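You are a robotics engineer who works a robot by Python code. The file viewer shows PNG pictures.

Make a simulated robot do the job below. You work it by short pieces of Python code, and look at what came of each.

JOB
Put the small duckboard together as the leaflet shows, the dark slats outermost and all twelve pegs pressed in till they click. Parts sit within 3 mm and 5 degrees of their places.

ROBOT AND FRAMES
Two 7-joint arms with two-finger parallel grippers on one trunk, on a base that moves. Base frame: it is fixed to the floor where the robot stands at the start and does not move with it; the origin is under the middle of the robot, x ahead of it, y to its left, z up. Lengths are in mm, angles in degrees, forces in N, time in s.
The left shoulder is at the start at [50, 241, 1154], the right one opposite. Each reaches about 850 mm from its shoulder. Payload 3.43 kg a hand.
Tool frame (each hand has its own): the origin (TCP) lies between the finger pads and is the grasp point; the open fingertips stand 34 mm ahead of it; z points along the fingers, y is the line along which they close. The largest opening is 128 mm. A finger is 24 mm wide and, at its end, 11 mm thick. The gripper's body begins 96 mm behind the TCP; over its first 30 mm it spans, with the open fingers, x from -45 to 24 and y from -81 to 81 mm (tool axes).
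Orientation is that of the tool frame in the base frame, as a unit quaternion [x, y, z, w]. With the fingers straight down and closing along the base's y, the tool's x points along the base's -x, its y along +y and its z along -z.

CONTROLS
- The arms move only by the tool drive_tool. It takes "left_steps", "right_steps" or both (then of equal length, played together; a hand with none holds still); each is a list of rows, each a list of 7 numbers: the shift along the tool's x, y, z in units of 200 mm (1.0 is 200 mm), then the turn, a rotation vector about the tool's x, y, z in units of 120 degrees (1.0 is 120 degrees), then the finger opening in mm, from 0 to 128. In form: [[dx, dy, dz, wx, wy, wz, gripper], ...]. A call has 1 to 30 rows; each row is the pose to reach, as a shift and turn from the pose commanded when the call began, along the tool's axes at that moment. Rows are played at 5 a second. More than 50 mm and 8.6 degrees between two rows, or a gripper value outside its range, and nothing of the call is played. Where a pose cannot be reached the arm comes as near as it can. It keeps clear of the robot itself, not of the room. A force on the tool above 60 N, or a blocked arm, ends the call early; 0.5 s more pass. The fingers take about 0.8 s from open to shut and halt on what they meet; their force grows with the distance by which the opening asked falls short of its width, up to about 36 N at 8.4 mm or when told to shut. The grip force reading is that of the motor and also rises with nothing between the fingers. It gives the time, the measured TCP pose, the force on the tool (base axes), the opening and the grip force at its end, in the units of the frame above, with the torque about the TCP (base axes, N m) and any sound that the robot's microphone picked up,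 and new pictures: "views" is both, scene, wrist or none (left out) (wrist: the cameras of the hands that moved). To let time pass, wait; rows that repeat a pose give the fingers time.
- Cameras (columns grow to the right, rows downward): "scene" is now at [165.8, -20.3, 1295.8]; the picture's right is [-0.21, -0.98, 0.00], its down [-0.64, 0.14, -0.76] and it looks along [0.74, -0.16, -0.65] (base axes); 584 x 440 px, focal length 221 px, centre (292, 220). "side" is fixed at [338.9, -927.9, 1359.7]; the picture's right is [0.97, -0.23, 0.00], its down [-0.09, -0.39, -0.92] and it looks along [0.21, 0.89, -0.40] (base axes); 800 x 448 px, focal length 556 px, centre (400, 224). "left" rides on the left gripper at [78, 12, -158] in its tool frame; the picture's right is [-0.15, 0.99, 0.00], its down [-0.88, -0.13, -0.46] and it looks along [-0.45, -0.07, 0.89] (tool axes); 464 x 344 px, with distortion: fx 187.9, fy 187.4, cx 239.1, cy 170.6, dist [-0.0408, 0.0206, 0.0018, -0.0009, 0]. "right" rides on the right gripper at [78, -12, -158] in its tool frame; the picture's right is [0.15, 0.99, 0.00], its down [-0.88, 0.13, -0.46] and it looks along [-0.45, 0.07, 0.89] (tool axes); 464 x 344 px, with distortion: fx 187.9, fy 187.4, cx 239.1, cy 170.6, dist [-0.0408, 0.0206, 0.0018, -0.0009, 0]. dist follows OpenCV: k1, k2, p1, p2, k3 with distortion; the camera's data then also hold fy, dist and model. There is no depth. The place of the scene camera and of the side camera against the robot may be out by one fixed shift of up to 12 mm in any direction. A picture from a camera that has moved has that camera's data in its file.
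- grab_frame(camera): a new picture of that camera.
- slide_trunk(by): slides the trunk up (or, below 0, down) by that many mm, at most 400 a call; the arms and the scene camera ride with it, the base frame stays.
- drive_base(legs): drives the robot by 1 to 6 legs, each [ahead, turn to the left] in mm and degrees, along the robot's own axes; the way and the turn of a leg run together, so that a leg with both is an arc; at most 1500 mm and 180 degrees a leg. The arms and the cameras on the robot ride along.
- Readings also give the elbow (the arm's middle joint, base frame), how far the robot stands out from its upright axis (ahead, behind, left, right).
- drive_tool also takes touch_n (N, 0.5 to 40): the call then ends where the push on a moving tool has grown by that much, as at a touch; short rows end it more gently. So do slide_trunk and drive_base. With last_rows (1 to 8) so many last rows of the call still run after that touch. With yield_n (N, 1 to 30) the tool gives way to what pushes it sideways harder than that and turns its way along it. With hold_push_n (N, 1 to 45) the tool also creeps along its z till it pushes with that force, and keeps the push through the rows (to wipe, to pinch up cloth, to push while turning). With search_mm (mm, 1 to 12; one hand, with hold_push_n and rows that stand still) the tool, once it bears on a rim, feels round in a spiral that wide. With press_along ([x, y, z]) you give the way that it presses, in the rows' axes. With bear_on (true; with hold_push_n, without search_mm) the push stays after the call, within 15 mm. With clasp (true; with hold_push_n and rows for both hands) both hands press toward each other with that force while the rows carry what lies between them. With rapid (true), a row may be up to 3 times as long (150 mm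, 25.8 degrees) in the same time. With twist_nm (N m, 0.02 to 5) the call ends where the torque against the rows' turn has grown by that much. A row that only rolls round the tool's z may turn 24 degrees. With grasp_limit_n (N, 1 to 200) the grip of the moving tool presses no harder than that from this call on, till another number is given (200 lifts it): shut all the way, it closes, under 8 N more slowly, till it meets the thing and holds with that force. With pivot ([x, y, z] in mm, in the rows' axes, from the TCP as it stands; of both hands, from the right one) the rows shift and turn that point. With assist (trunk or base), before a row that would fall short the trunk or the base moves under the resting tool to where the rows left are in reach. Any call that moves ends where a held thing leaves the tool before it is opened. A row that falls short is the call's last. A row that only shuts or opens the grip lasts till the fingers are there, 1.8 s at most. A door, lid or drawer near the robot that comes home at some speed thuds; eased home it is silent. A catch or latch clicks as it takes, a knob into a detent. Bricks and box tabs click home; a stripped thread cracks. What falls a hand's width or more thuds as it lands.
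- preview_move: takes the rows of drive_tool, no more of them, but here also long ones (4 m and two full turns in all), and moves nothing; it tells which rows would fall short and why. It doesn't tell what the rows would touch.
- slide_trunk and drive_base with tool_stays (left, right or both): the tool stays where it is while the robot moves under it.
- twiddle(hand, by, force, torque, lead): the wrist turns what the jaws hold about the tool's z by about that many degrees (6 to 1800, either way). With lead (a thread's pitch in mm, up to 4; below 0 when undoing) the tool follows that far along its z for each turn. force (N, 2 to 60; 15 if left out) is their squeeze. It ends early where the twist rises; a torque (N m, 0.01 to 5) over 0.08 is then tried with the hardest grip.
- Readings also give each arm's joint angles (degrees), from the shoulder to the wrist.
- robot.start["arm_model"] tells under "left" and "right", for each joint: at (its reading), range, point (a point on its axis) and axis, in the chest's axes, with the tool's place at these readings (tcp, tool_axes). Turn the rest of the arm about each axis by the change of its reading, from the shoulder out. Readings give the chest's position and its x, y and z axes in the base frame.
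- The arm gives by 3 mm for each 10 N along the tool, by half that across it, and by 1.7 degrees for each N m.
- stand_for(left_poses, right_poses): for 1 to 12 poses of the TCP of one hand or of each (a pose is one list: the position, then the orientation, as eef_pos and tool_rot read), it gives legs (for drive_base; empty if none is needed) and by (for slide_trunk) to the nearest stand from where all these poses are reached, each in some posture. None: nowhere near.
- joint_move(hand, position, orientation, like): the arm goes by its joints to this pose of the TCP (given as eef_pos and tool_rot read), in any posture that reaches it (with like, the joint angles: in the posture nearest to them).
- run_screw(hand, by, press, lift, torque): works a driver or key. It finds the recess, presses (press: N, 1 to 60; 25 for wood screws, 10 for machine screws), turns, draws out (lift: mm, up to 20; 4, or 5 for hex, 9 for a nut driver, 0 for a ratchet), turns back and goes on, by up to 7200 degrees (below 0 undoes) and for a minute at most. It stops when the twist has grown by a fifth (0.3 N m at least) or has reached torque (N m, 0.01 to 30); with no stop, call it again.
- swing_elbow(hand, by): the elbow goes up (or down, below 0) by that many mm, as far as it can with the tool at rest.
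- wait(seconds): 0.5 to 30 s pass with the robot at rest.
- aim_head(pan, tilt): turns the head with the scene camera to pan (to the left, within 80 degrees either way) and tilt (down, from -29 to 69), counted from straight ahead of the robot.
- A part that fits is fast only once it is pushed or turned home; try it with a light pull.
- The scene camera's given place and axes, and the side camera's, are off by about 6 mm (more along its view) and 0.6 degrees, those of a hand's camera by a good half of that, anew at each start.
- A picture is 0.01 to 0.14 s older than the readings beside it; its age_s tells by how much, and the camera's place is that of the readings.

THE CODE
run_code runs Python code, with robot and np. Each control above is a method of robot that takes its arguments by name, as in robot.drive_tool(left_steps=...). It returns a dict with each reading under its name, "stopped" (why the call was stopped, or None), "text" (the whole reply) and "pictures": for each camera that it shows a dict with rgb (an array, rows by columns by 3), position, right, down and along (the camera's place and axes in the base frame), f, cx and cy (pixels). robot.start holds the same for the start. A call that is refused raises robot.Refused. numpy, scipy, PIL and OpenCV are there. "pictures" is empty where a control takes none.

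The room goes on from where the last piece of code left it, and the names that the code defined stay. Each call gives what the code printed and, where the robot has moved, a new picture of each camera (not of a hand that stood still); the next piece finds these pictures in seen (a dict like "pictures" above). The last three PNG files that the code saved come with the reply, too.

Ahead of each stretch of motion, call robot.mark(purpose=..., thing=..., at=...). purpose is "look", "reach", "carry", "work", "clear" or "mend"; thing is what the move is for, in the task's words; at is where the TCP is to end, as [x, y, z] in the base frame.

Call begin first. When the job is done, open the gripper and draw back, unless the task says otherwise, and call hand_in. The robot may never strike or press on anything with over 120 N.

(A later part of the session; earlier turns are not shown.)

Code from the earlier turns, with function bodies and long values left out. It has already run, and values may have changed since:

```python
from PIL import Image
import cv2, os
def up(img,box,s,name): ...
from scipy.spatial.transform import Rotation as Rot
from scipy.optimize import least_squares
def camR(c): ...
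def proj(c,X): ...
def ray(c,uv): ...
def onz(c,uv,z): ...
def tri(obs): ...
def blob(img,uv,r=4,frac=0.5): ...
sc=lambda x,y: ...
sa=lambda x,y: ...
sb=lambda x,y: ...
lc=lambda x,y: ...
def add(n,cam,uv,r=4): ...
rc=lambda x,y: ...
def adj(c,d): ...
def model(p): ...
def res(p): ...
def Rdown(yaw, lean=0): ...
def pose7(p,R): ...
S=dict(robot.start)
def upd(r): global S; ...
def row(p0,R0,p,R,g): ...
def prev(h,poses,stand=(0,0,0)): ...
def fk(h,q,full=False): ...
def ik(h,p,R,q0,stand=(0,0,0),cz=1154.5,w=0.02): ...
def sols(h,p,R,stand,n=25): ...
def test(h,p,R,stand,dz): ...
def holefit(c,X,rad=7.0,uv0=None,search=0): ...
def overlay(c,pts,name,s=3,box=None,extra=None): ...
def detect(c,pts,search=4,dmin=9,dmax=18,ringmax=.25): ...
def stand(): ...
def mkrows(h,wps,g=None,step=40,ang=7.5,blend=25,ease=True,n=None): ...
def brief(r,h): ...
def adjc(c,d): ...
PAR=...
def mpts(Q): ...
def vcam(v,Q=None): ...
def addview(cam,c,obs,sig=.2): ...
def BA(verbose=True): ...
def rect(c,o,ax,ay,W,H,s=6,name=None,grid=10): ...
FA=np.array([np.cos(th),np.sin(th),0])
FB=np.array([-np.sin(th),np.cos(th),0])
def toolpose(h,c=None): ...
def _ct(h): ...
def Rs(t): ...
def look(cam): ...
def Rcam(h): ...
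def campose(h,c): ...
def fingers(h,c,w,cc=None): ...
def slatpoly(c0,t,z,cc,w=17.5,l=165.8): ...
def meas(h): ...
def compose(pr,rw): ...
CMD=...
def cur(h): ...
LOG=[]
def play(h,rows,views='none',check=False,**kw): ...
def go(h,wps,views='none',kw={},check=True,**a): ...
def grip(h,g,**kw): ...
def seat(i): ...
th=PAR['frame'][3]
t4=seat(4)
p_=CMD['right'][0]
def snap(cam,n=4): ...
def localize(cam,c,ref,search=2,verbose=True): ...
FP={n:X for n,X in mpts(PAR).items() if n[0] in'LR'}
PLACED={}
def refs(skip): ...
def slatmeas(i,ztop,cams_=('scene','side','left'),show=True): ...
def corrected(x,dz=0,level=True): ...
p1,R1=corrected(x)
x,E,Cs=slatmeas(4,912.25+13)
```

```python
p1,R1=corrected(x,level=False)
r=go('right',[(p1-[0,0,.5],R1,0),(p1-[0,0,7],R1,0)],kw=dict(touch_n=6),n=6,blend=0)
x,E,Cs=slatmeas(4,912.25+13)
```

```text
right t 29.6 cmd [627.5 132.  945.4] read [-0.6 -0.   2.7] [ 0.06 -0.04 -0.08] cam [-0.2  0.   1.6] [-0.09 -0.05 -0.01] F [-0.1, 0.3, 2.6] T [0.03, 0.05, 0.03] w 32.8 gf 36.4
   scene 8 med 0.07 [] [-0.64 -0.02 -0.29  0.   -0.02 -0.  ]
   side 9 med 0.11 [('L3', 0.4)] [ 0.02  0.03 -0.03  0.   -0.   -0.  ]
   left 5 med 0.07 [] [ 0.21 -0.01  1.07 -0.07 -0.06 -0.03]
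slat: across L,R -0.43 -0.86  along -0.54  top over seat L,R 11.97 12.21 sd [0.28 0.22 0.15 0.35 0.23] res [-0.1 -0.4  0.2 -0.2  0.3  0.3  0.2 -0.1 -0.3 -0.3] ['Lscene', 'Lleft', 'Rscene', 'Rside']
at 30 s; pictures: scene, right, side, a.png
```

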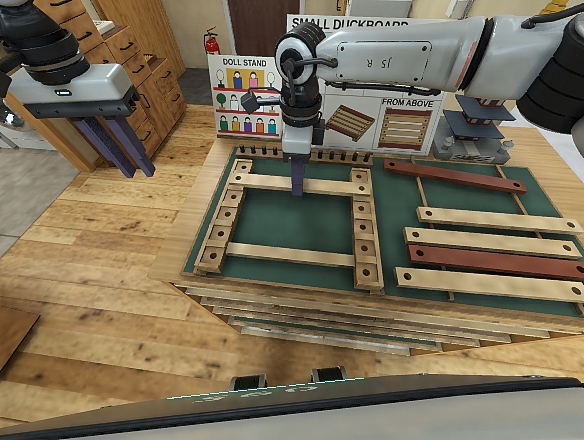

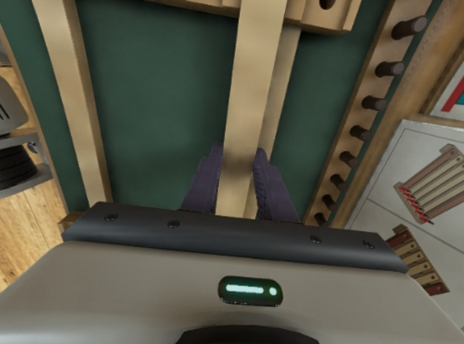

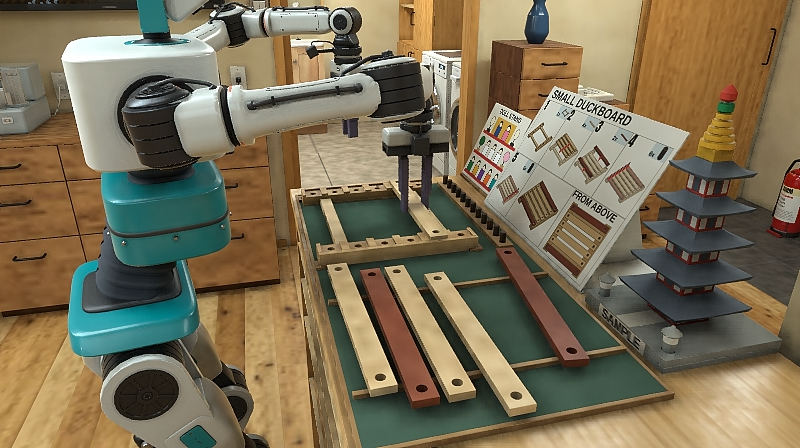

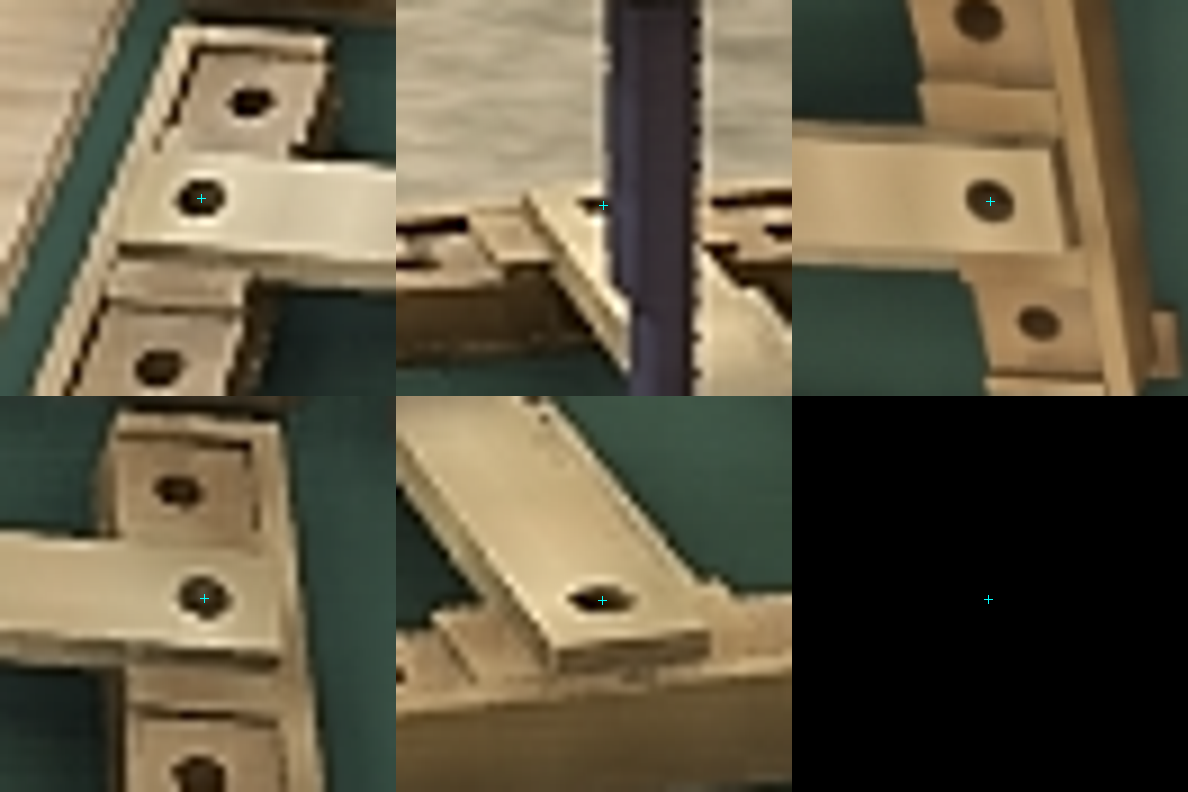

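```python
PLACED[4]=E
def release_to(h,g,wps,hold=1,**a):
    rows=[[0,0,0,0,0,0,g]]*hold+mkrows(h,wps,g=g,**a); return play(h,rows,check=True)
def fetch(j,w,dx=0,thing='light slat',z=933.5):
    s=PAR[f's{j}']; p,R=CMD['right']; A_=np.array([np.cos(s[2]),np.sin(s[2]),0]); c=np.array([s[0],s[1],0])+A_*dx
    robot.mark(purpose='clear',thing='light slat' if len(PLACED)<5 else 'dark slat',at=[p[0],p[1],985])
    grip('right',40)
    robot.mark(purpose='reach',thing=thing,at=[c[0],c[1],z])
    return go('right',[([p[0],p[1],990],R,40),(c+[0,0,990],Rs(s[2]),w),(c+[0,0,z],Rs(s[2]),w)],step=38,blend=18)
def carry(i,thing='light slat',z=956):
    th=PAR['frame'][3]; t=seat(i); p_=CMD['right'][0]
    robot.mark(purpose='carry',thing=thing,at=[t[0],t[1],947.5])
    return go('right',[([p_[0],p_[1],988],CMD['right'][1],0),([t[0]-.3,t[1]-.3,988],Rs(th),0),([t[0]-.3,t[1]-.3,z],Rs(th),0)],step=36,blend=20)
r=fetch(3,48)
if not r['stopped']:
    r=grip('right',0)
    if 30<r['right_width']<36:
        carry(3); x,E,Cs=slatmeas(3,912.25+20)
```

```text
right t 30.4 cmd [627.5 132.  945.4] read [-0.9 -0.1 -0.1] [-0.1  -0.04 -0.08] cam [-0.9 -0.2 -0.7] [-0.15  0.16  0.08] F [-0.3, 0.2, -0.2] T [-0.03, -0.02, 0.0] w 40.1 gf 0.0 | left_mean force: [0.0, 0.04, -0.31] | right_mean force: [0.25, 0.0, 2.12]
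right t 34.3 cmd [ 591.6 -309.1  933.5] read [-1.  -1.6 -0.7] [-0.24  0.08  0.06] cam [-0.7 -1.  -2.1] [-0.23  0.13 -0.  ] F [-0.9, -0.3, 0.5] T [0.0, 0.01, -0.03] w 47.9 gf 0.0
right t 35.3 cmd [ 591.6 -309.1  933.5] read [-0.9 -1.7 -0.8] [-0.24  0.08  0.06] cam [-0.5 -1.1 -2.2] [-0.22  0.09  0.01] F [0.2, 0.3, 0.5] T [-0.05, 0.01, -0.02] w 33.1 gf 36.2 | left_mean force: [0.0, 0.04, -0.32] | right_mean force: [0.06, -0.38, 0.03]
right t 39.2 cmd [577.2 131.5 956. ] read [-2.1 -1.9  1.8] [ 0.25 -0.24  0.15] cam [-2.7 -2.7  2.6] [ 0.06 -0.16 -0.01] F [-0.2, -0.2, -0.4] T [-0.04, 0.03, -0.04] w 33.1 gf 35.8
   scene 8 med 0.07 [] [-0.48  0.51 -0.28 -0.06 -0.01 -0.03]
   side 9 med 0.10 [] [-0.01  0.02 -0.03 -0.   -0.   -0.  ]
   left 5 med 0.03 [] [ 0.38 -0.21  0.7  -0.03 -0.07 -0.01]
slat: across L,R -3.42 -3.52  along 2.21  top over seat L,R 24.71 23.62 sd [0.22 0.21 0.17 0.33 0.23] res [-0.8 -0.1  0.5 -0.   1.6  0.5  0.4  0.1  1.6  1.2] ['Lscene', 'Lleft', 'Rscene', 'Rside']
at 39 s; pictures: scene, right, side, a.png
```

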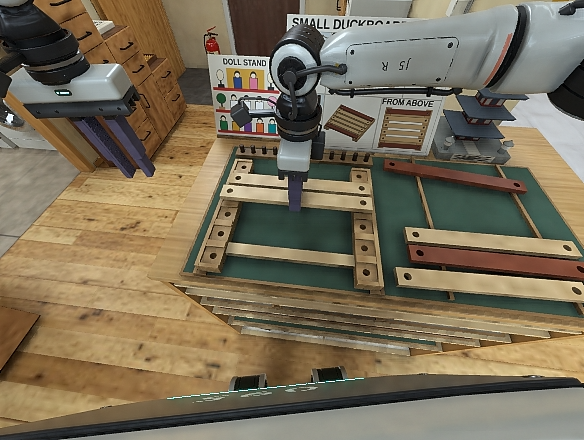

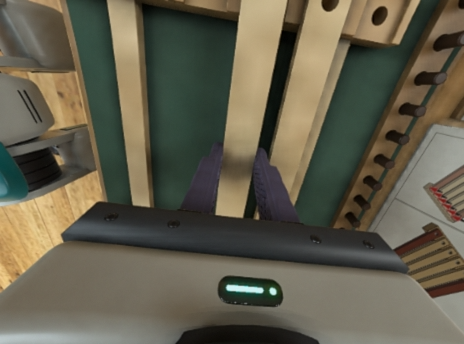

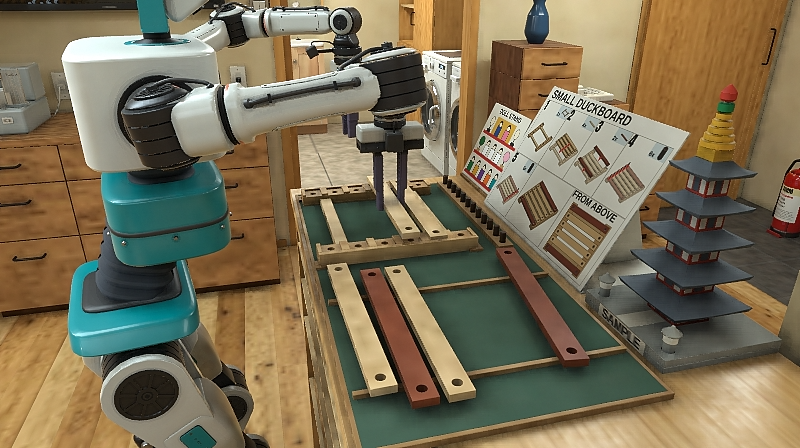

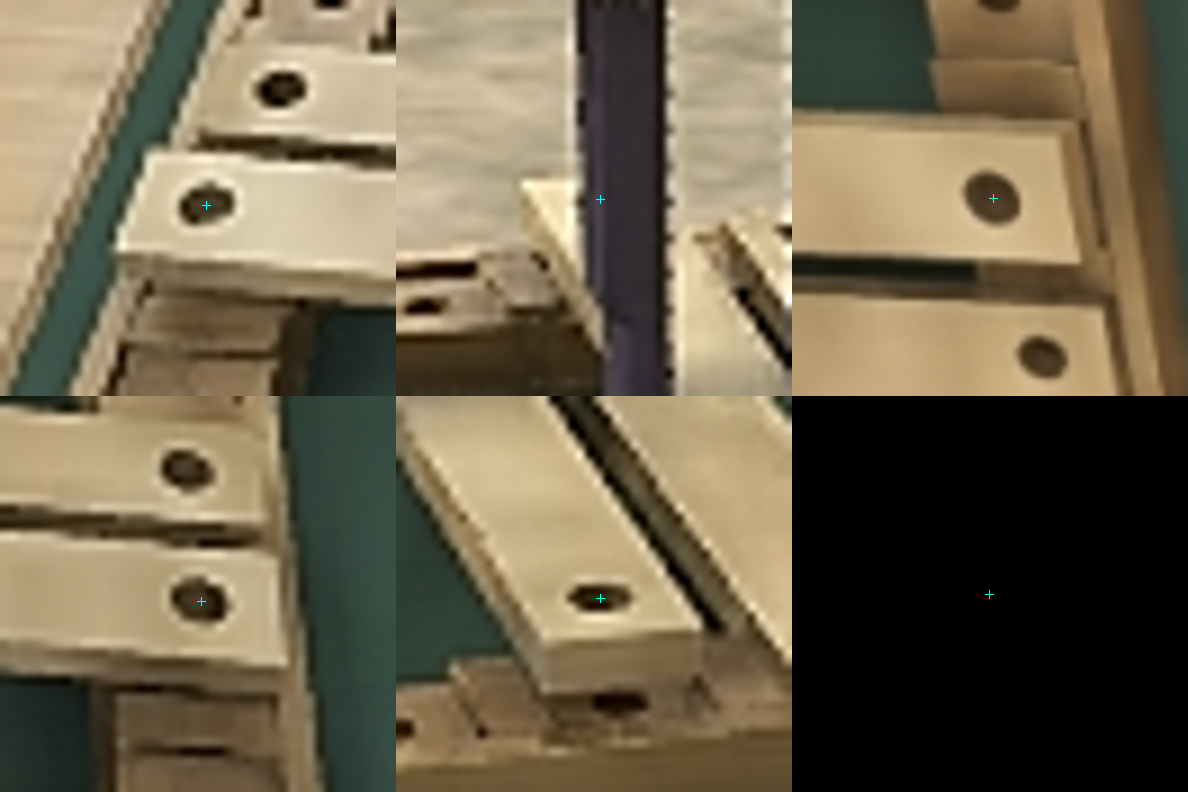

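```python
def lower(i,x,gain=1.,touch=4):
    hgt=(x[3]+x[4])/2-12; xx=np.array(x); xx[:3]*=gain
    p1,R1=corrected(xx,level=hgt>6.5)
    d1=max(.5,hgt-7)
    rows=mkrows('right',[(p1-[0,0,d1],R1,0)],n=2 if hgt>6.5 else 1,blend=0)
    p0,R0=CMD['right']; rest=hgt+2.5-d1; n=int(np.ceil(rest/1.8))
    rows+=[row(p0,R0,p1-[0,0,d1+rest*(k+1)/n],R1,0) for k in range(n)]
    r=play('right',rows,touch_n=touch)
    if r['stopped']:   # the commanded pose lies on the rows' line
        z=CMD['right'][0][2]; CMD['right']=(np.array([p1[0],p1[1],z]),R1)
    return slatmeas(i,912.25+14)
x,E,Cs=lower(3,x,.85)
```

```text
right t 40.6 cmd [579.1 129.8 950.9] read [-0.1  0.4  0.5] [0.01 0.02 0.03] cam [ 0.1 -0.4 -0.5] [-0.01 -0.02 -0.03] F [-0.6, 0.1, 0.5] T [0.14, 0.0, 0.05] w 33.1 gf 35.2 | stopped: stopped in row 5 (right hand): the force on the tool changed by as much as was asked; the commanded pose now lies on the row's line, as far along as the tool got | stopped in row 5 (right hand): the force on the tool changed by as much as was asked; the commanded pose now lies on the row's line, as far along as the tool got
   scene 8 med 0.06 [] [-0.52  0.54 -0.22 -0.06 -0.01 -0.03]
   side 9 med 0.11 [] [ 0.01  0.02 -0.03 -0.   -0.   -0.  ]
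   left 5 med 0.03 [] [ 0.23  0.04  0.98 -0.07 -0.06 -0.03]
slat: across L,R 1.29 1.33  along 0.62  top over seat L,R 16.90 17.28 sd [0.22 0.22 0.16 0.33 0.23] res [-0.7 -0.1  0.4 -0.   1.2  0.6  0.5 -0.   1.   1.1] ['Lscene', 'Lleft', 'Rscene', 'Rside']
at 41 s; pictures: scene, right, side, a.png
```

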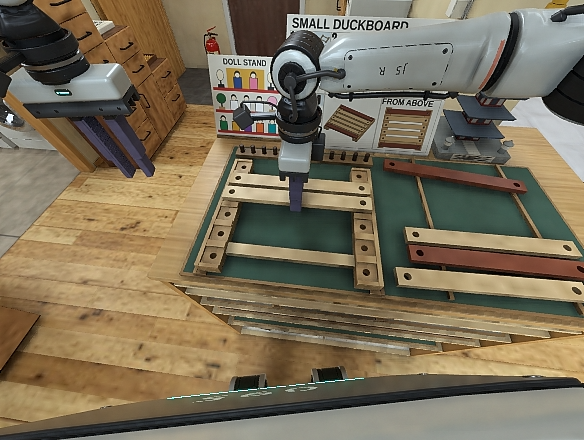

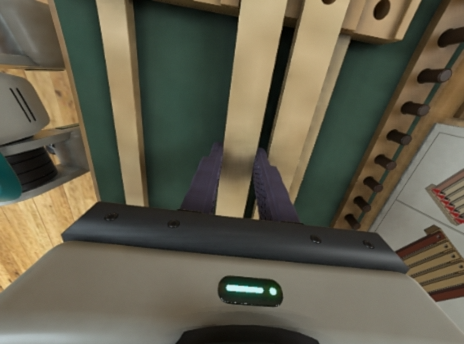

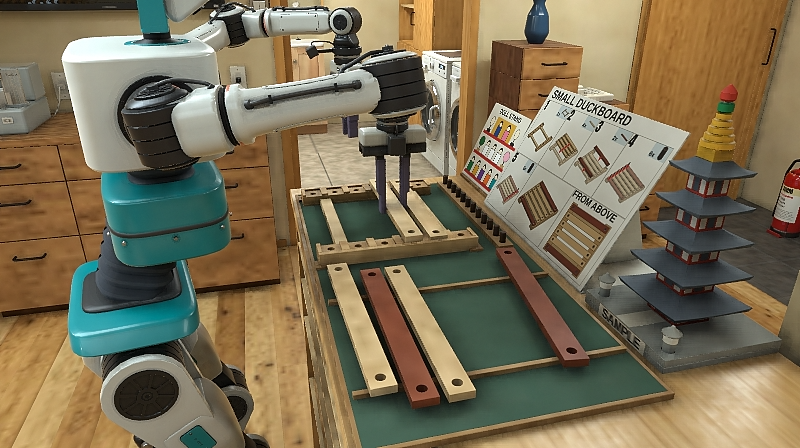

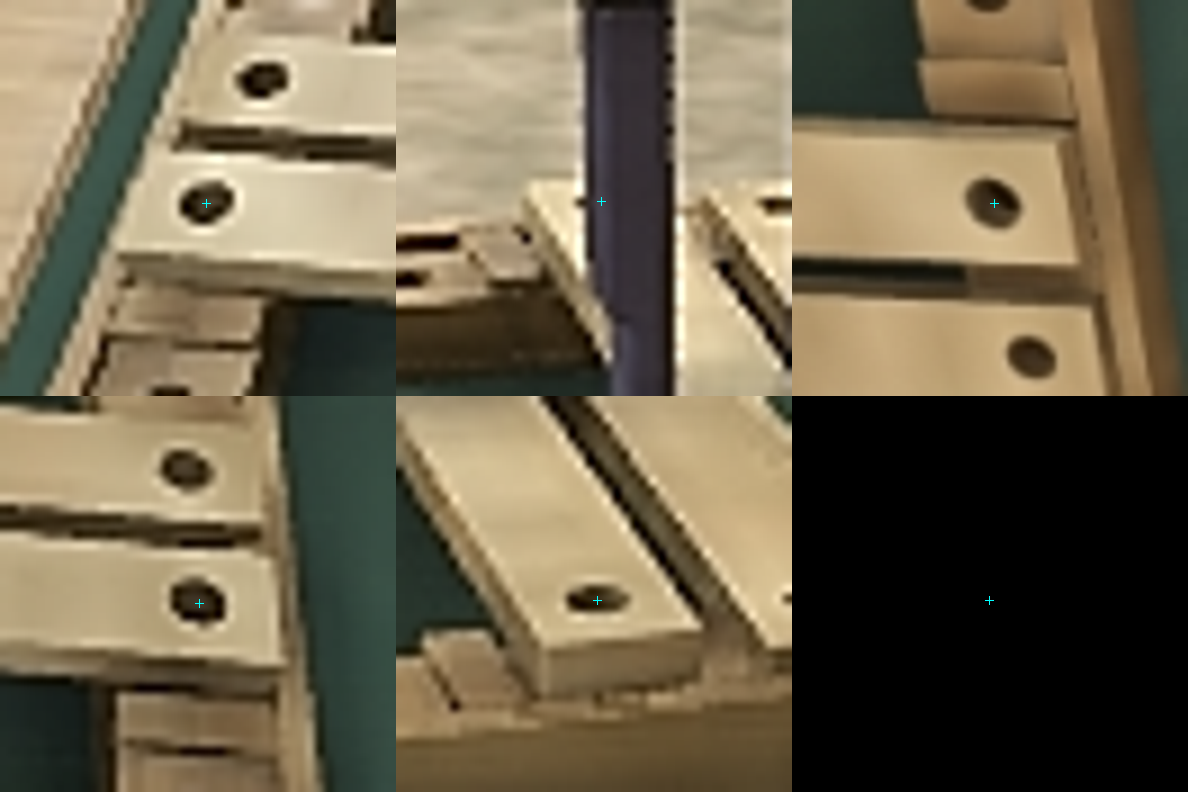

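```python
x,E,Cs=lower(3,x,.75,touch=6)
```

```text
right t 42.0 cmd [578.7 129.8 950.7] read [0.1 0.4 0.5] [-0.03 -0.    0.03] cam [-0.1 -0.4 -0.5] [ 0.03  0.   -0.03] F [0.4, 0.5, 0.8] T [-0.01, 0.0, -0.02] w 33.1 gf 36.1 | stopped: stopped in row 4 (right hand): the force on the tool changed by as much as was asked; the commanded pose now lies on the row's line, as far along as the tool got | stopped in row 4 (right hand): the force on the tool changed by as much as was asked; the commanded pose now lies on the row's line, as far along as the tool got
   scene 8 med 0.08 [] [-0.32  0.52 -0.22 -0.06  0.01 -0.02]
   side 9 med 0.11 [] [-0.02  0.02 -0.04 -0.   -0.   -0.  ]
   left 5 med 0.03 [] [ 0.21  0.02  1.07 -0.06 -0.06 -0.03]
slat: across L,R 1.12 1.17  along 0.59  top over seat L,R 16.83 17.05 sd [0.23 0.21 0.16 0.34 0.24] res [-0.9  0.1  0.4  0.1  1.3 -0.3 -0.1  0.6  0.9  1. ] ['Lscene', 'Lleft', 'Rscene', 'Rside']
at 42 s; pictures: scene, side, a.png
```

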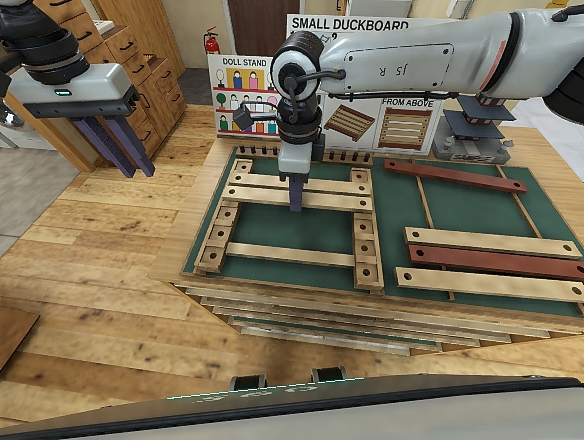

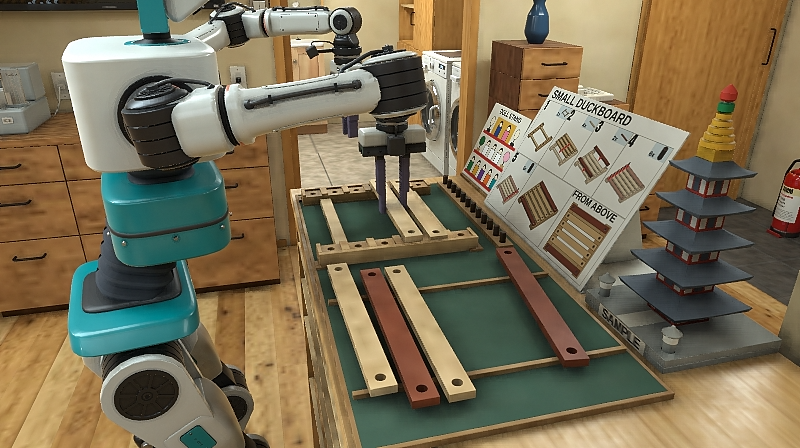

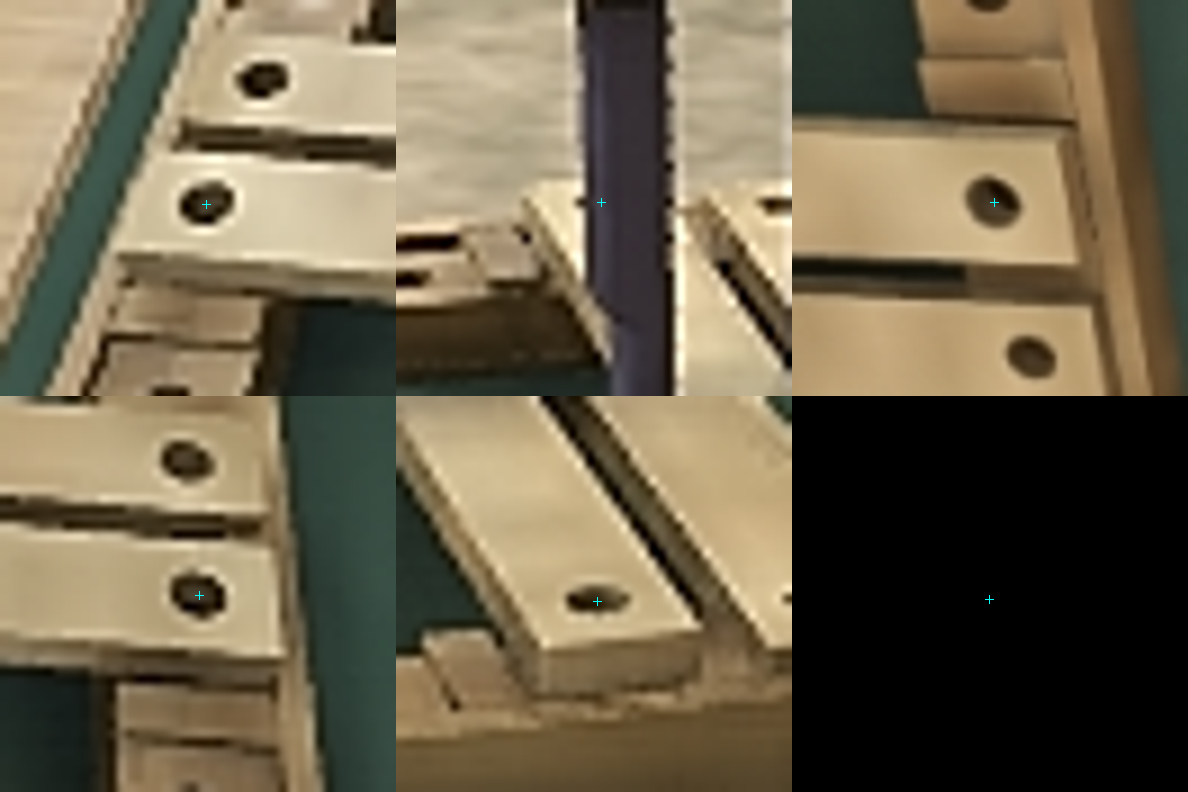

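```python
def nudge(i,x,gain=1.,touch=6,up=.4):
    xx=np.array(x); xx[:3]*=gain; p1,R1=corrected(xx,level=False); p0,R0=CMD['right']
    rows=[row(p0,R0,p1+[0,0,dz],R1,0) for dz in (up,0,-1,-2.5,-4,-5.5,-7)]
    r=play('right',rows,touch_n=touch)
    return slatmeas(i,912.25+14)
x,E,Cs=nudge(3,x,1.15)
```

```text
right t 43.5 cmd [577.9 128.6 943.7] read [-1.9  1.3  2.5] [ 0.13 -0.08  0.15] cam [ 0.6 -0.2  1.9] [-0.04 -0.04  0.04] F [0.8, 0.9, 2.0] T [-0.01, 0.05, -0.04] w 33.1 gf 36.3
   scene 8 med 0.08 [] [-0.49  0.41 -0.09 -0.05 -0.01 -0.02]
   side 9 med 0.12 [] [-0.03  0.02 -0.04 -0.   -0.   -0.  ]
   left 5 med 0.05 [] [ 0.2   0.01  1.22 -0.07 -0.05 -0.03]
slat: across L,R -0.68 -0.65  along 0.38  top over seat L,R 12.27 11.92 sd [0.22 0.21 0.14 0.32 0.23] res [ 0.2 -0.4  0.  -0.3 -0.1 -0.5 -0.3  0.2 -0.6 -0.7] ['Lscene', 'Lleft', 'Rscene', 'Rside']
at 44 s; pictures: scene, right, side, a.png
```

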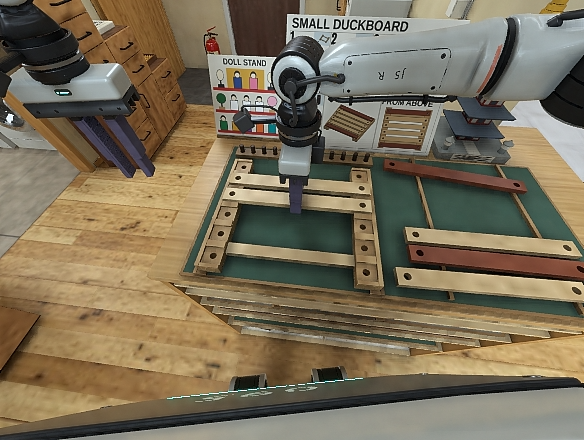

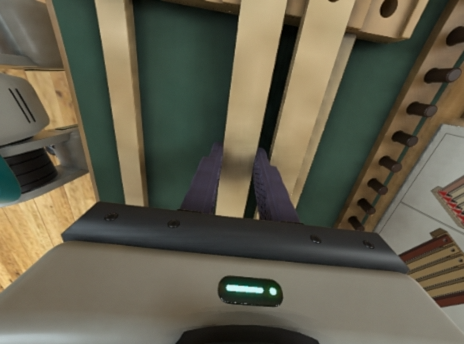

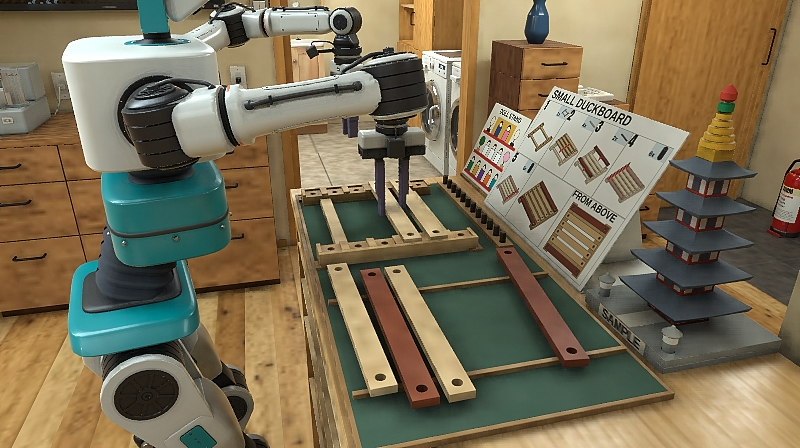

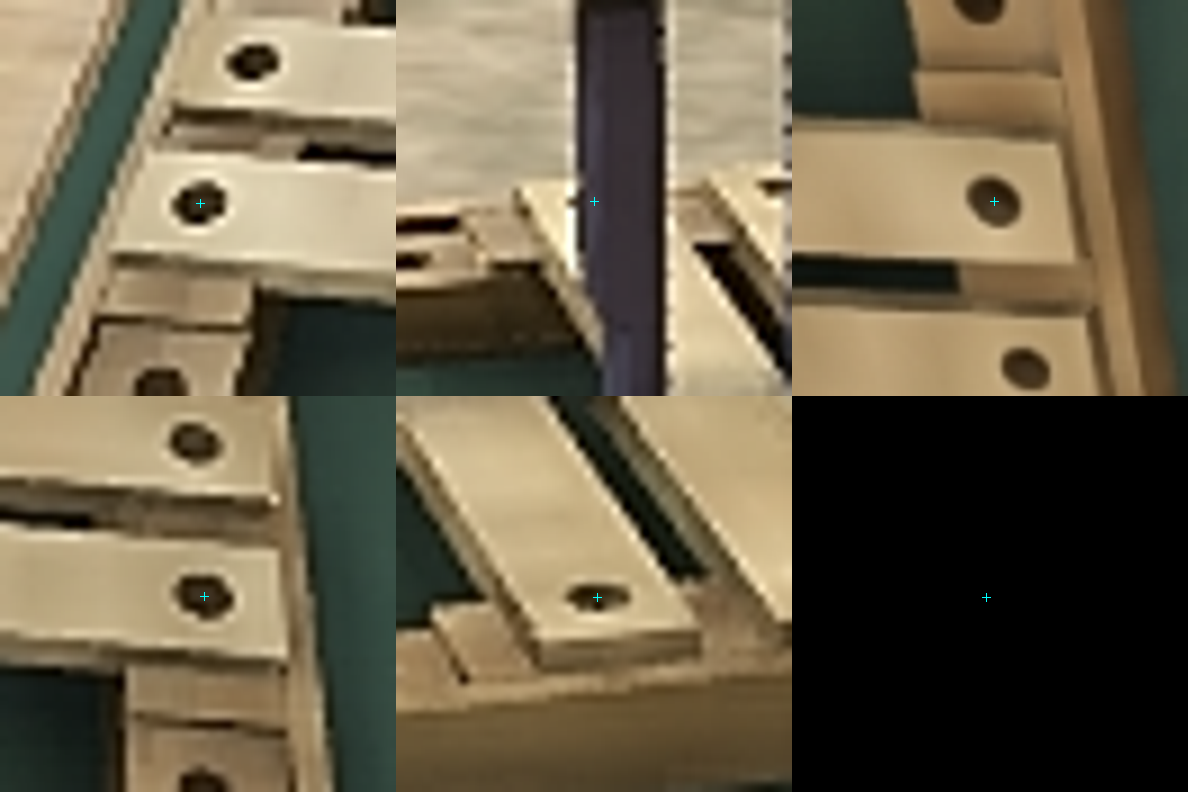

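```python
PLACED[3]=E
def recal(h):
    "drop the running sum of commands for the mean of the last readings"
    L=[l for l in LOG if l[0]==h][-1]; CMD[h]=((L[2][0]+L[3][0])/2,CMD[h][1])
s=PAR['s2']; p,R=CMD['right']
robot.mark(purpose='clear',thing='light slat',at=[p[0],p[1],990])
grip('right',39)
robot.mark(purpose='reach',thing='light slat',at=[s[0],s[1],944])
r=go('right',[([p[0],p[1],990],R,39),([s[0]+1,s[1],990],Rs(s[2]),18),([s[0]+1,s[1],953],Rs(s[2]),18)],step=38,blend=18)
r=go('right',[([s[0]+1,s[1],938],Rs(s[2]),18)],kw=dict(touch_n=4),n=6,blend=0,views='wrist')
c=r['pictures']['right']; up(c['rgb'],(170,90,310,220),8,'a.png')
```

```text
right t 44.6 cmd [577.9 128.6 943.7] read [-1.9  0.7  0.3] [ 0.13 -0.08  0.15] cam [-0.6  0.4 -0.9] [ 0.06  0.05 -0.08] F [0.1, 0.7, -0.3] T [-0.01, -0.03, -0.01] w 39.0 gf 0.1 | left_mean force: [-0.25, 0.18, -0.06] | right_mean force: [0.13, 0.07, 1.42]
right t 48.1 cmd [ 532.3 -270.7  953. ] read [-1.8  0.7 -1.7] [-0.08 -0.08  0.15] cam [-0.4  1.1 -4.1] [-0.12 -0.14  0.21] F [-0.3, 0.3, 0.0] T [0.01, -0.01, -0.01] w 17.8 gf 0.1
right t 49.2 cmd [ 532.8 -270.6  948.7] read [-0.6 -0.9  0.3] [0.05 0.02 0.  ] cam [ 0.6  0.9 -0.3] [-0.05 -0.02 -0.  ] F [0.1, 0.3, -0.3] T [0.0, -0.02, -0.02] w 17.8 gf 0.0 | stopped: stopped in row 3 (right hand): the force on the tool changed by as much as was asked; the commanded pose now lies on the row's line, as far along as the tool got | stopped in row 3 (right hand): the force on the tool changed by as much as was asked; the commanded pose now lies on the row's line, as far along as the tool got
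at 49 s; pictures: scene, right, side, a.png
```

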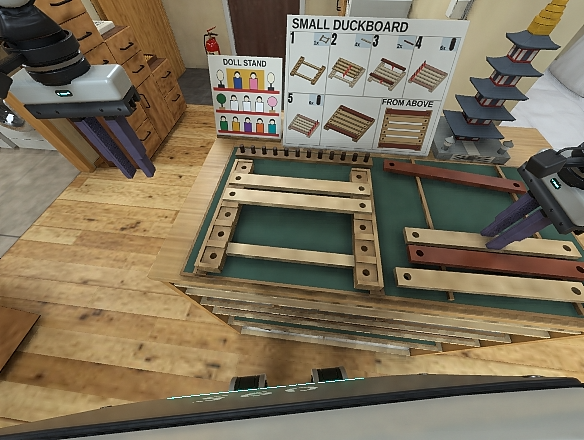

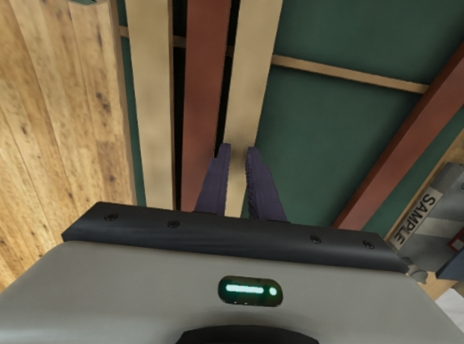

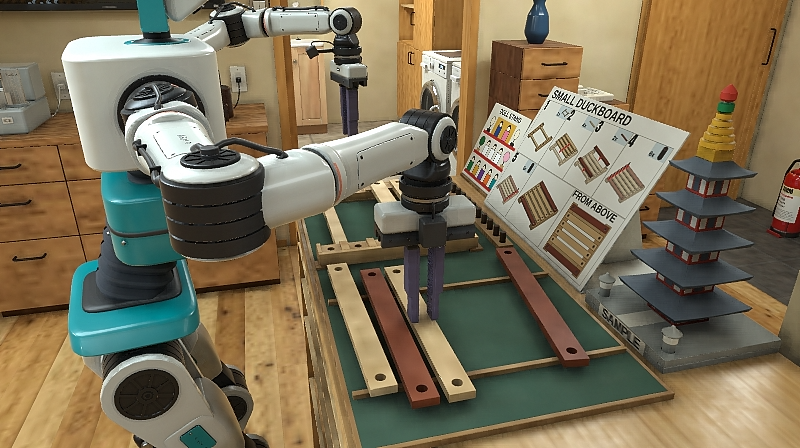

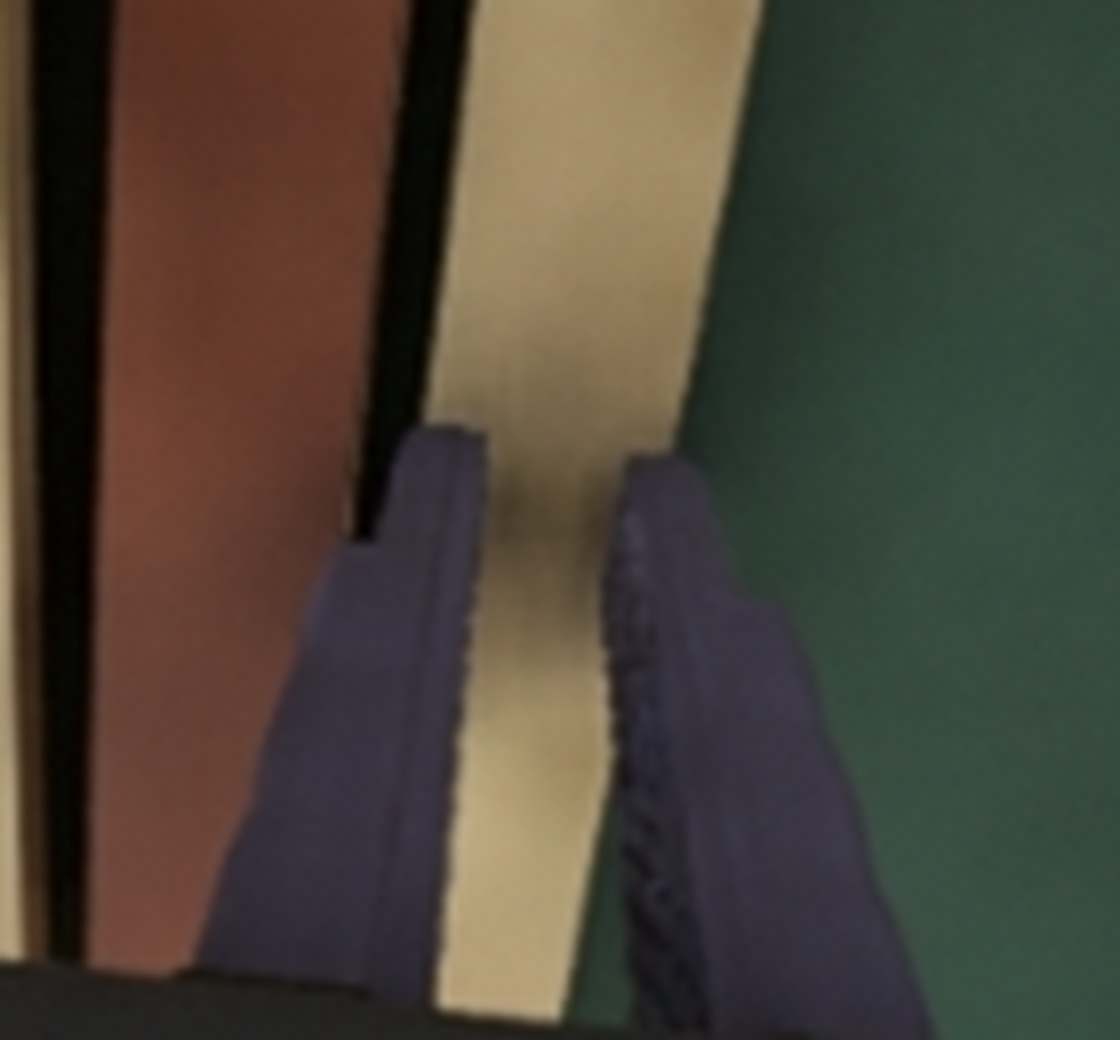

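```python
p0,R0=CMD['right']; A_=np.array([np.cos(s[2]),np.sin(s[2]),0])
robot.mark(purpose='work',thing='light slat',at=list(p0+A_*10))
rows=[row(p0,R0,p0+A_*a+[0,0,dz],R0,g) for a,dz,g in [(0,-2,18),(0,-3.5,18),(3,-3.5,18),(7,-3.5,18),(11,-3.5,18),(11,-2,18),(10.5,3,18),(10,5,30),(10,5,43)]]
r=play('right',rows,views='wrist')
def edges(c,p,R,z,span=(-20,110),w=17.5):
    "offset and angle of the slat under the hand, from its two long top edges"
    g=c['rgb'].astype(np.float32)[...,0]; A=R[:,1]*[1,1,0]; B=R[:,0]*[1,1,0]; A/=np.linalg.norm(A); B/=np.linalg.norm(B)
    us=np.arange(-75,75,.1); out=[]
    for b in np.linspace(span[0],span[1],6):
        X=np.array([p[0],p[1],z])+us[:,None]*A+b*B; uv=(proj(c,X)-.5).astype(np.float32)
        v=cv2.remap(g,uv[None,:,0],uv[None,:,1],cv2.INTER_CUBIC)[0]; d=np.gradient(cv2.GaussianBlur(v[None],(0,0),4)[0])
        from scipy.signal import find_peaks
        up_=us[find_peaks(d,height=.7)[0]]; dn=us[find_peaks(-d,height=.7)[0]]
        print('  b %.0f rise'%b,up_.round(1),'fall',dn.round(1))
c=snap('right'); pc,Rc=campose('right',c); edges(adjc(c,PAR['c_right']),pc,Rc,910.3,(30,125))
up(c['rgb'],(150,0,330,220),5,'a.png')
```

```text
right t 51.3 cmd [ 542.8 -270.3  953.7] read [ 0.3 -1.8  2.4] [0.05 0.34 0.  ] cam [ 0.4 -0.3 -0.5] [0.01 0.17 0.07] F [0.2, 0.2, 0.7] T [0.0, -0.02, -0.03] w 42.8 gf 0.0
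  b 30 rise [-72.5 -17.5] fall [-36.9  16.8]
  b 49 rise [-72.1 -17. ] fall [-38.7 -36.4  17.7]
  b 68 rise [-71.9 -15.9] fall [-37.9 -36.4  18.4]
  b 87 rise [-71.7 -15.2] fall [-36.3  19.3]
  b 106 rise [-71.3 -14.3] fall [-37.8 -35.8  20. ]
  b 125 rise [-71.1 -13.6] fall [-37.7 -35.5  20.8]
at 51 s; pictures: scene, right, side, a.png
```

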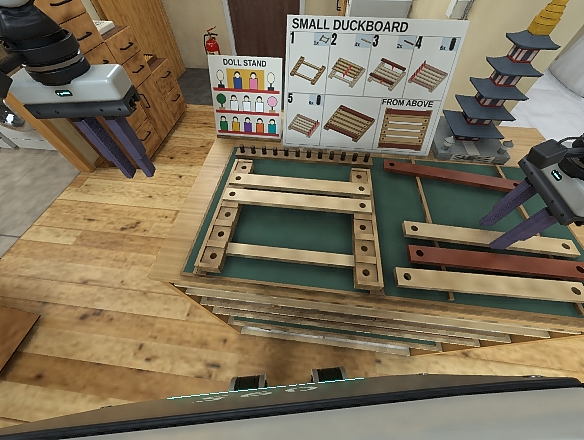

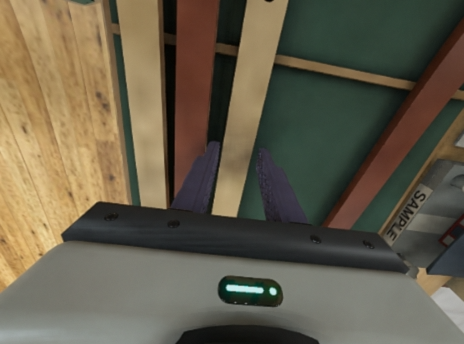

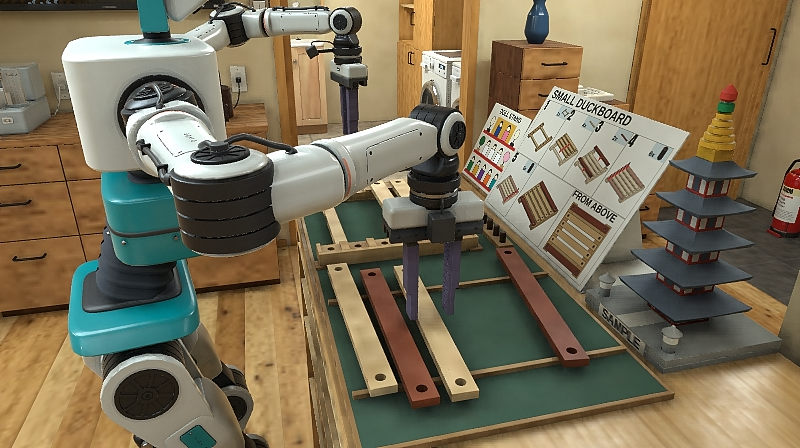

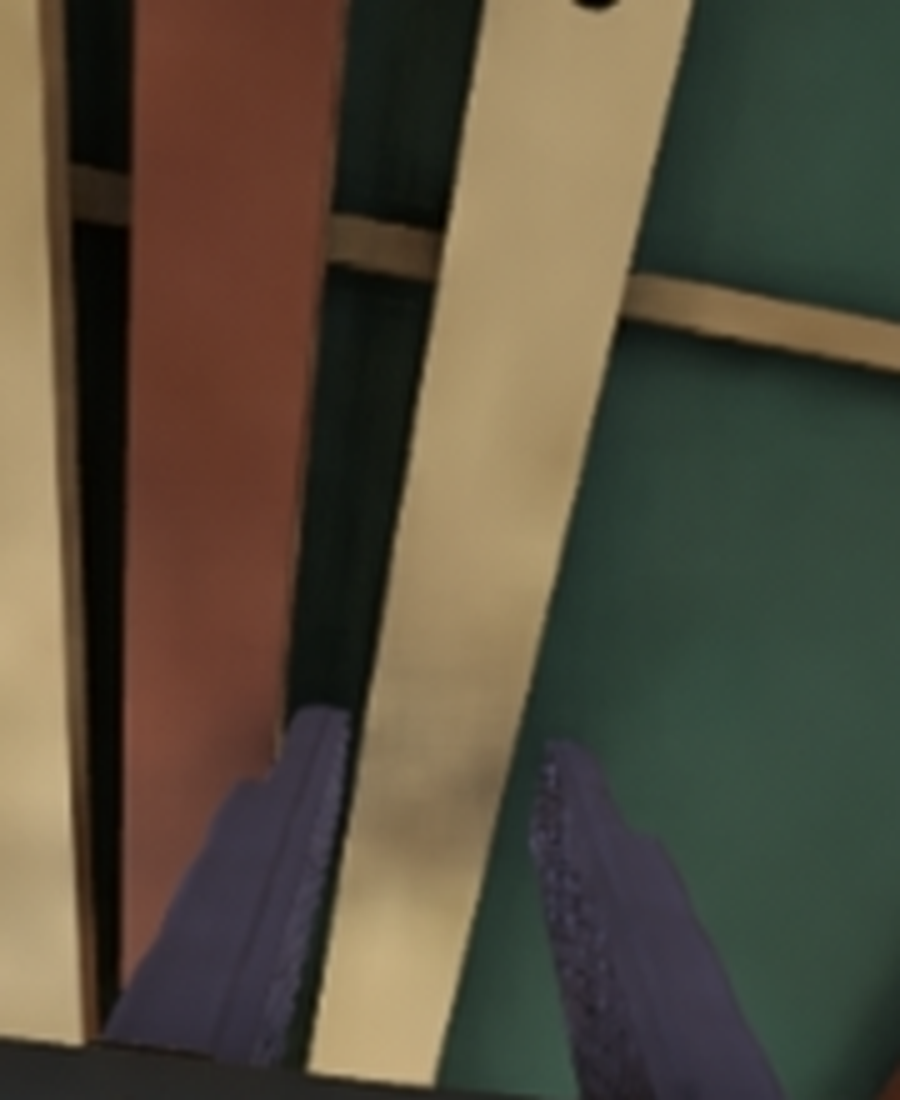

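```python
p0,R0=CMD['right']; R1=Rs(s[2]-np.radians(2.4)); p1=p0-A_*1.6; p1[2]=934.5
robot.mark(purpose='reach',thing='light slat',at=list(p1))
rows=[row(p0,R0,[p1[0],p1[1],z],R1,43) for z in (951,946,941,937,934.5)]
r=play('right',rows,touch_n=6)
def carry(i,thing='light slat',z=958,off=(0,0)):
    th=PAR['frame'][3]; t=seat(i)+[off[0],off[1],0]; p_,R_=CMD['right']
    robot.mark(purpose='carry',thing=thing,at=[t[0],t[1],948])
    rows=mkrows('right',[([p_[0],p_[1],988],R_,0),([t[0],t[1],988],Rs(th),0),([t[0],t[1],z+5],Rs(th),0)],step=36,blend=20)
    rows+=[row(p_,R_,[t[0],t[1],z+d],Rs(th),0) for d in (2,0)]
    return play('right',rows,check=True)
if not r['stopped']:
    r=grip('right',0)
    if 30<r['right_width']<36:
        carry(2); x,E,Cs=slatmeas(2,912.25+21); print(S['chest position'])
```

```text
right t 52.6 cmd [ 541.2 -270.3  934.5] read [ 0.1 -0.4  2.6] [ 0.  -0.   0.2] cam [-1.2 -0.4  0.9] [-0.06  0.08  0.22] F [0.1, 0.5, -0.5] T [0.02, 0.02, -0.02] w 42.8 gf 0.0
right t 53.9 cmd [ 541.2 -270.3  934.5] read [ 0.1 -0.4  2.8] [ 0.  -0.   0.2] cam [-1.2 -0.4  1.1] [-0.06  0.09  0.21] F [-0.3, 0.9, 0.8] T [0.03, 0.02, -0.04] w 33.0 gf 36.6 | left_mean force: [-0.36, 0.09, 0.0] | right_mean force: [-0.07, -0.15, 0.22]
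right t 57.8 cmd [527.3 131.  958. ] read [-0.7 -0.5  0.7] [ 0.24  0.25 -0.01] cam [ 0.3 -0.8  0.8] [0.14 0.14 0.04] F [0.5, 0.4, 0.4] T [0.01, 0.03, -0.02] w 33.0 gf 35.9
   scene 8 med 0.05 [] [-0.74  0.14 -0.34 -0.02 -0.03 -0.03]
   side 9 med 0.14 [] [ 0.01  0.03 -0.03 -0.   -0.   -0.  ]
   left 5 med 0.02 [] [ 0.16 -0.34  1.06 -0.03 -0.06 -0.  ]
slat: across L,R -0.89 -1.04  along 1.64  top over seat L,R 21.86 20.90 sd [0.17 0.19 0.14 0.29 0.22] res [-0.7  0.7 -0.   0.5  0.5 -0.1 -0.   0.2  0.3 -0. ] ['Lscene', 'Lleft', 'Rscene', 'Rside']
[108.9, 76.5, 1183.8]
at 58 s; pictures: scene, right, side, a.png
```

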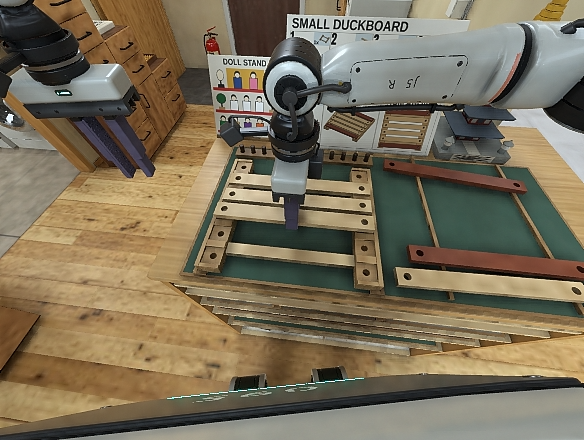

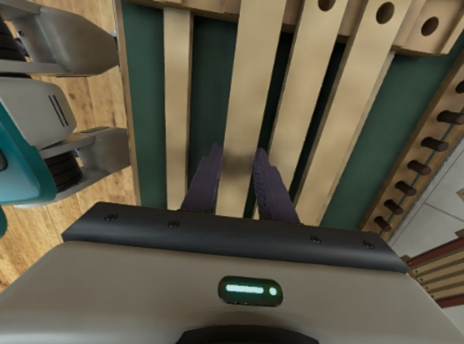

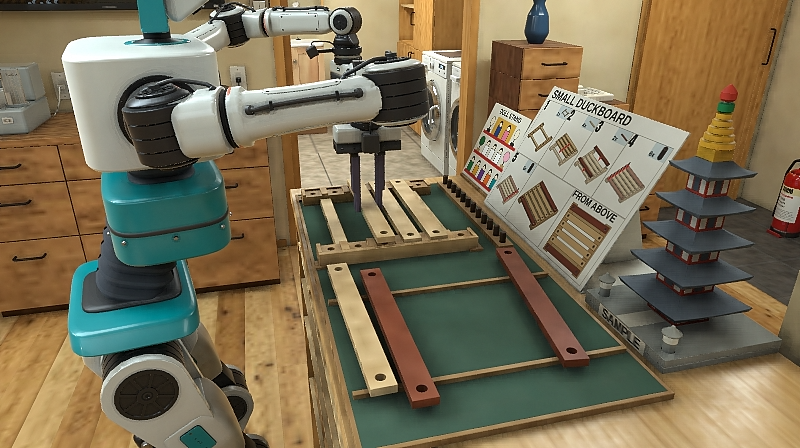

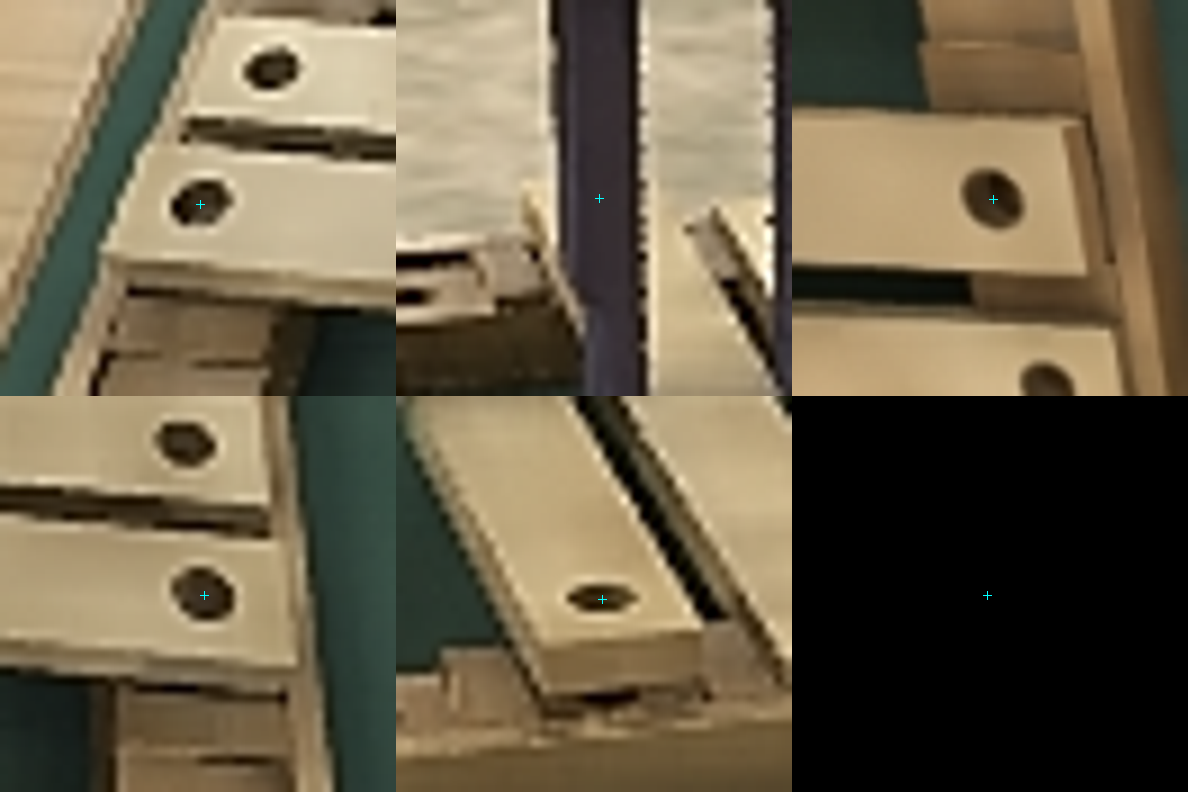

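```python
def lower(i,x,bias=(0,0),touch=5):
    hgt=(x[3]+x[4])/2-12; xx=np.array(x)+[bias[0],bias[0],bias[1],0,0]
    p1,R1=corrected(xx); p0,R0=CMD['right']; d1=max(0,hgt-7.5); rest=hgt+2-d1; n=int(np.ceil(rest/1.7))
    rows=[row(p0,R0,p1-[0,0,d],R1,0) for d in [d1*.6,d1]+[d1+rest*(k+1)/n for k in range(n)]]
    r=play('right',rows,touch_n=touch)
    return slatmeas(i,912.25+14)
x,E,Cs=lower(2,x,(.55,.2))
```

```text
right t 60.0 cmd [526.3 128.9 951.8] read [-0.6 -0.9  0.3] [-0.05  0.07  0.03] cam [ 0.6  0.9 -0.3] [ 0.05 -0.07 -0.03] F [0.4, 0.9, 0.7] T [0.19, 0.03, 0.0] w 33.0 gf 36.2 | stopped: stopped in row 8 (right hand): the force on the tool changed by as much as was asked; the commanded pose now lies on the row's line, as far along as the tool got | stopped in row 8 (right hand): the force on the tool changed by as much as was asked; the commanded pose now lies on the row's line, as far along as the tool got
   scene 8 med 0.04 [] [-0.5   0.1  -0.45 -0.   -0.01 -0.03]
   side 9 med 0.10 [] [-0.    0.03 -0.05 -0.   -0.   -0.  ]
   left 5 med 0.02 [] [ 0.13 -0.27  1.13 -0.04 -0.06 -0.  ]
slat: across L,R -1.02 -0.53  along 0.06  top over seat L,R 17.44 13.11 sd [0.16 0.2  0.14 0.29 0.23] res [ 0.4 -0.5  0.2 -0.4 -0.  -0.4 -0.3  0.2  1.1 -0.3] ['Lscene', 'Lleft', 'Rscene', 'Rside']
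at 60 s; pictures: scene, right, side, a.png
```

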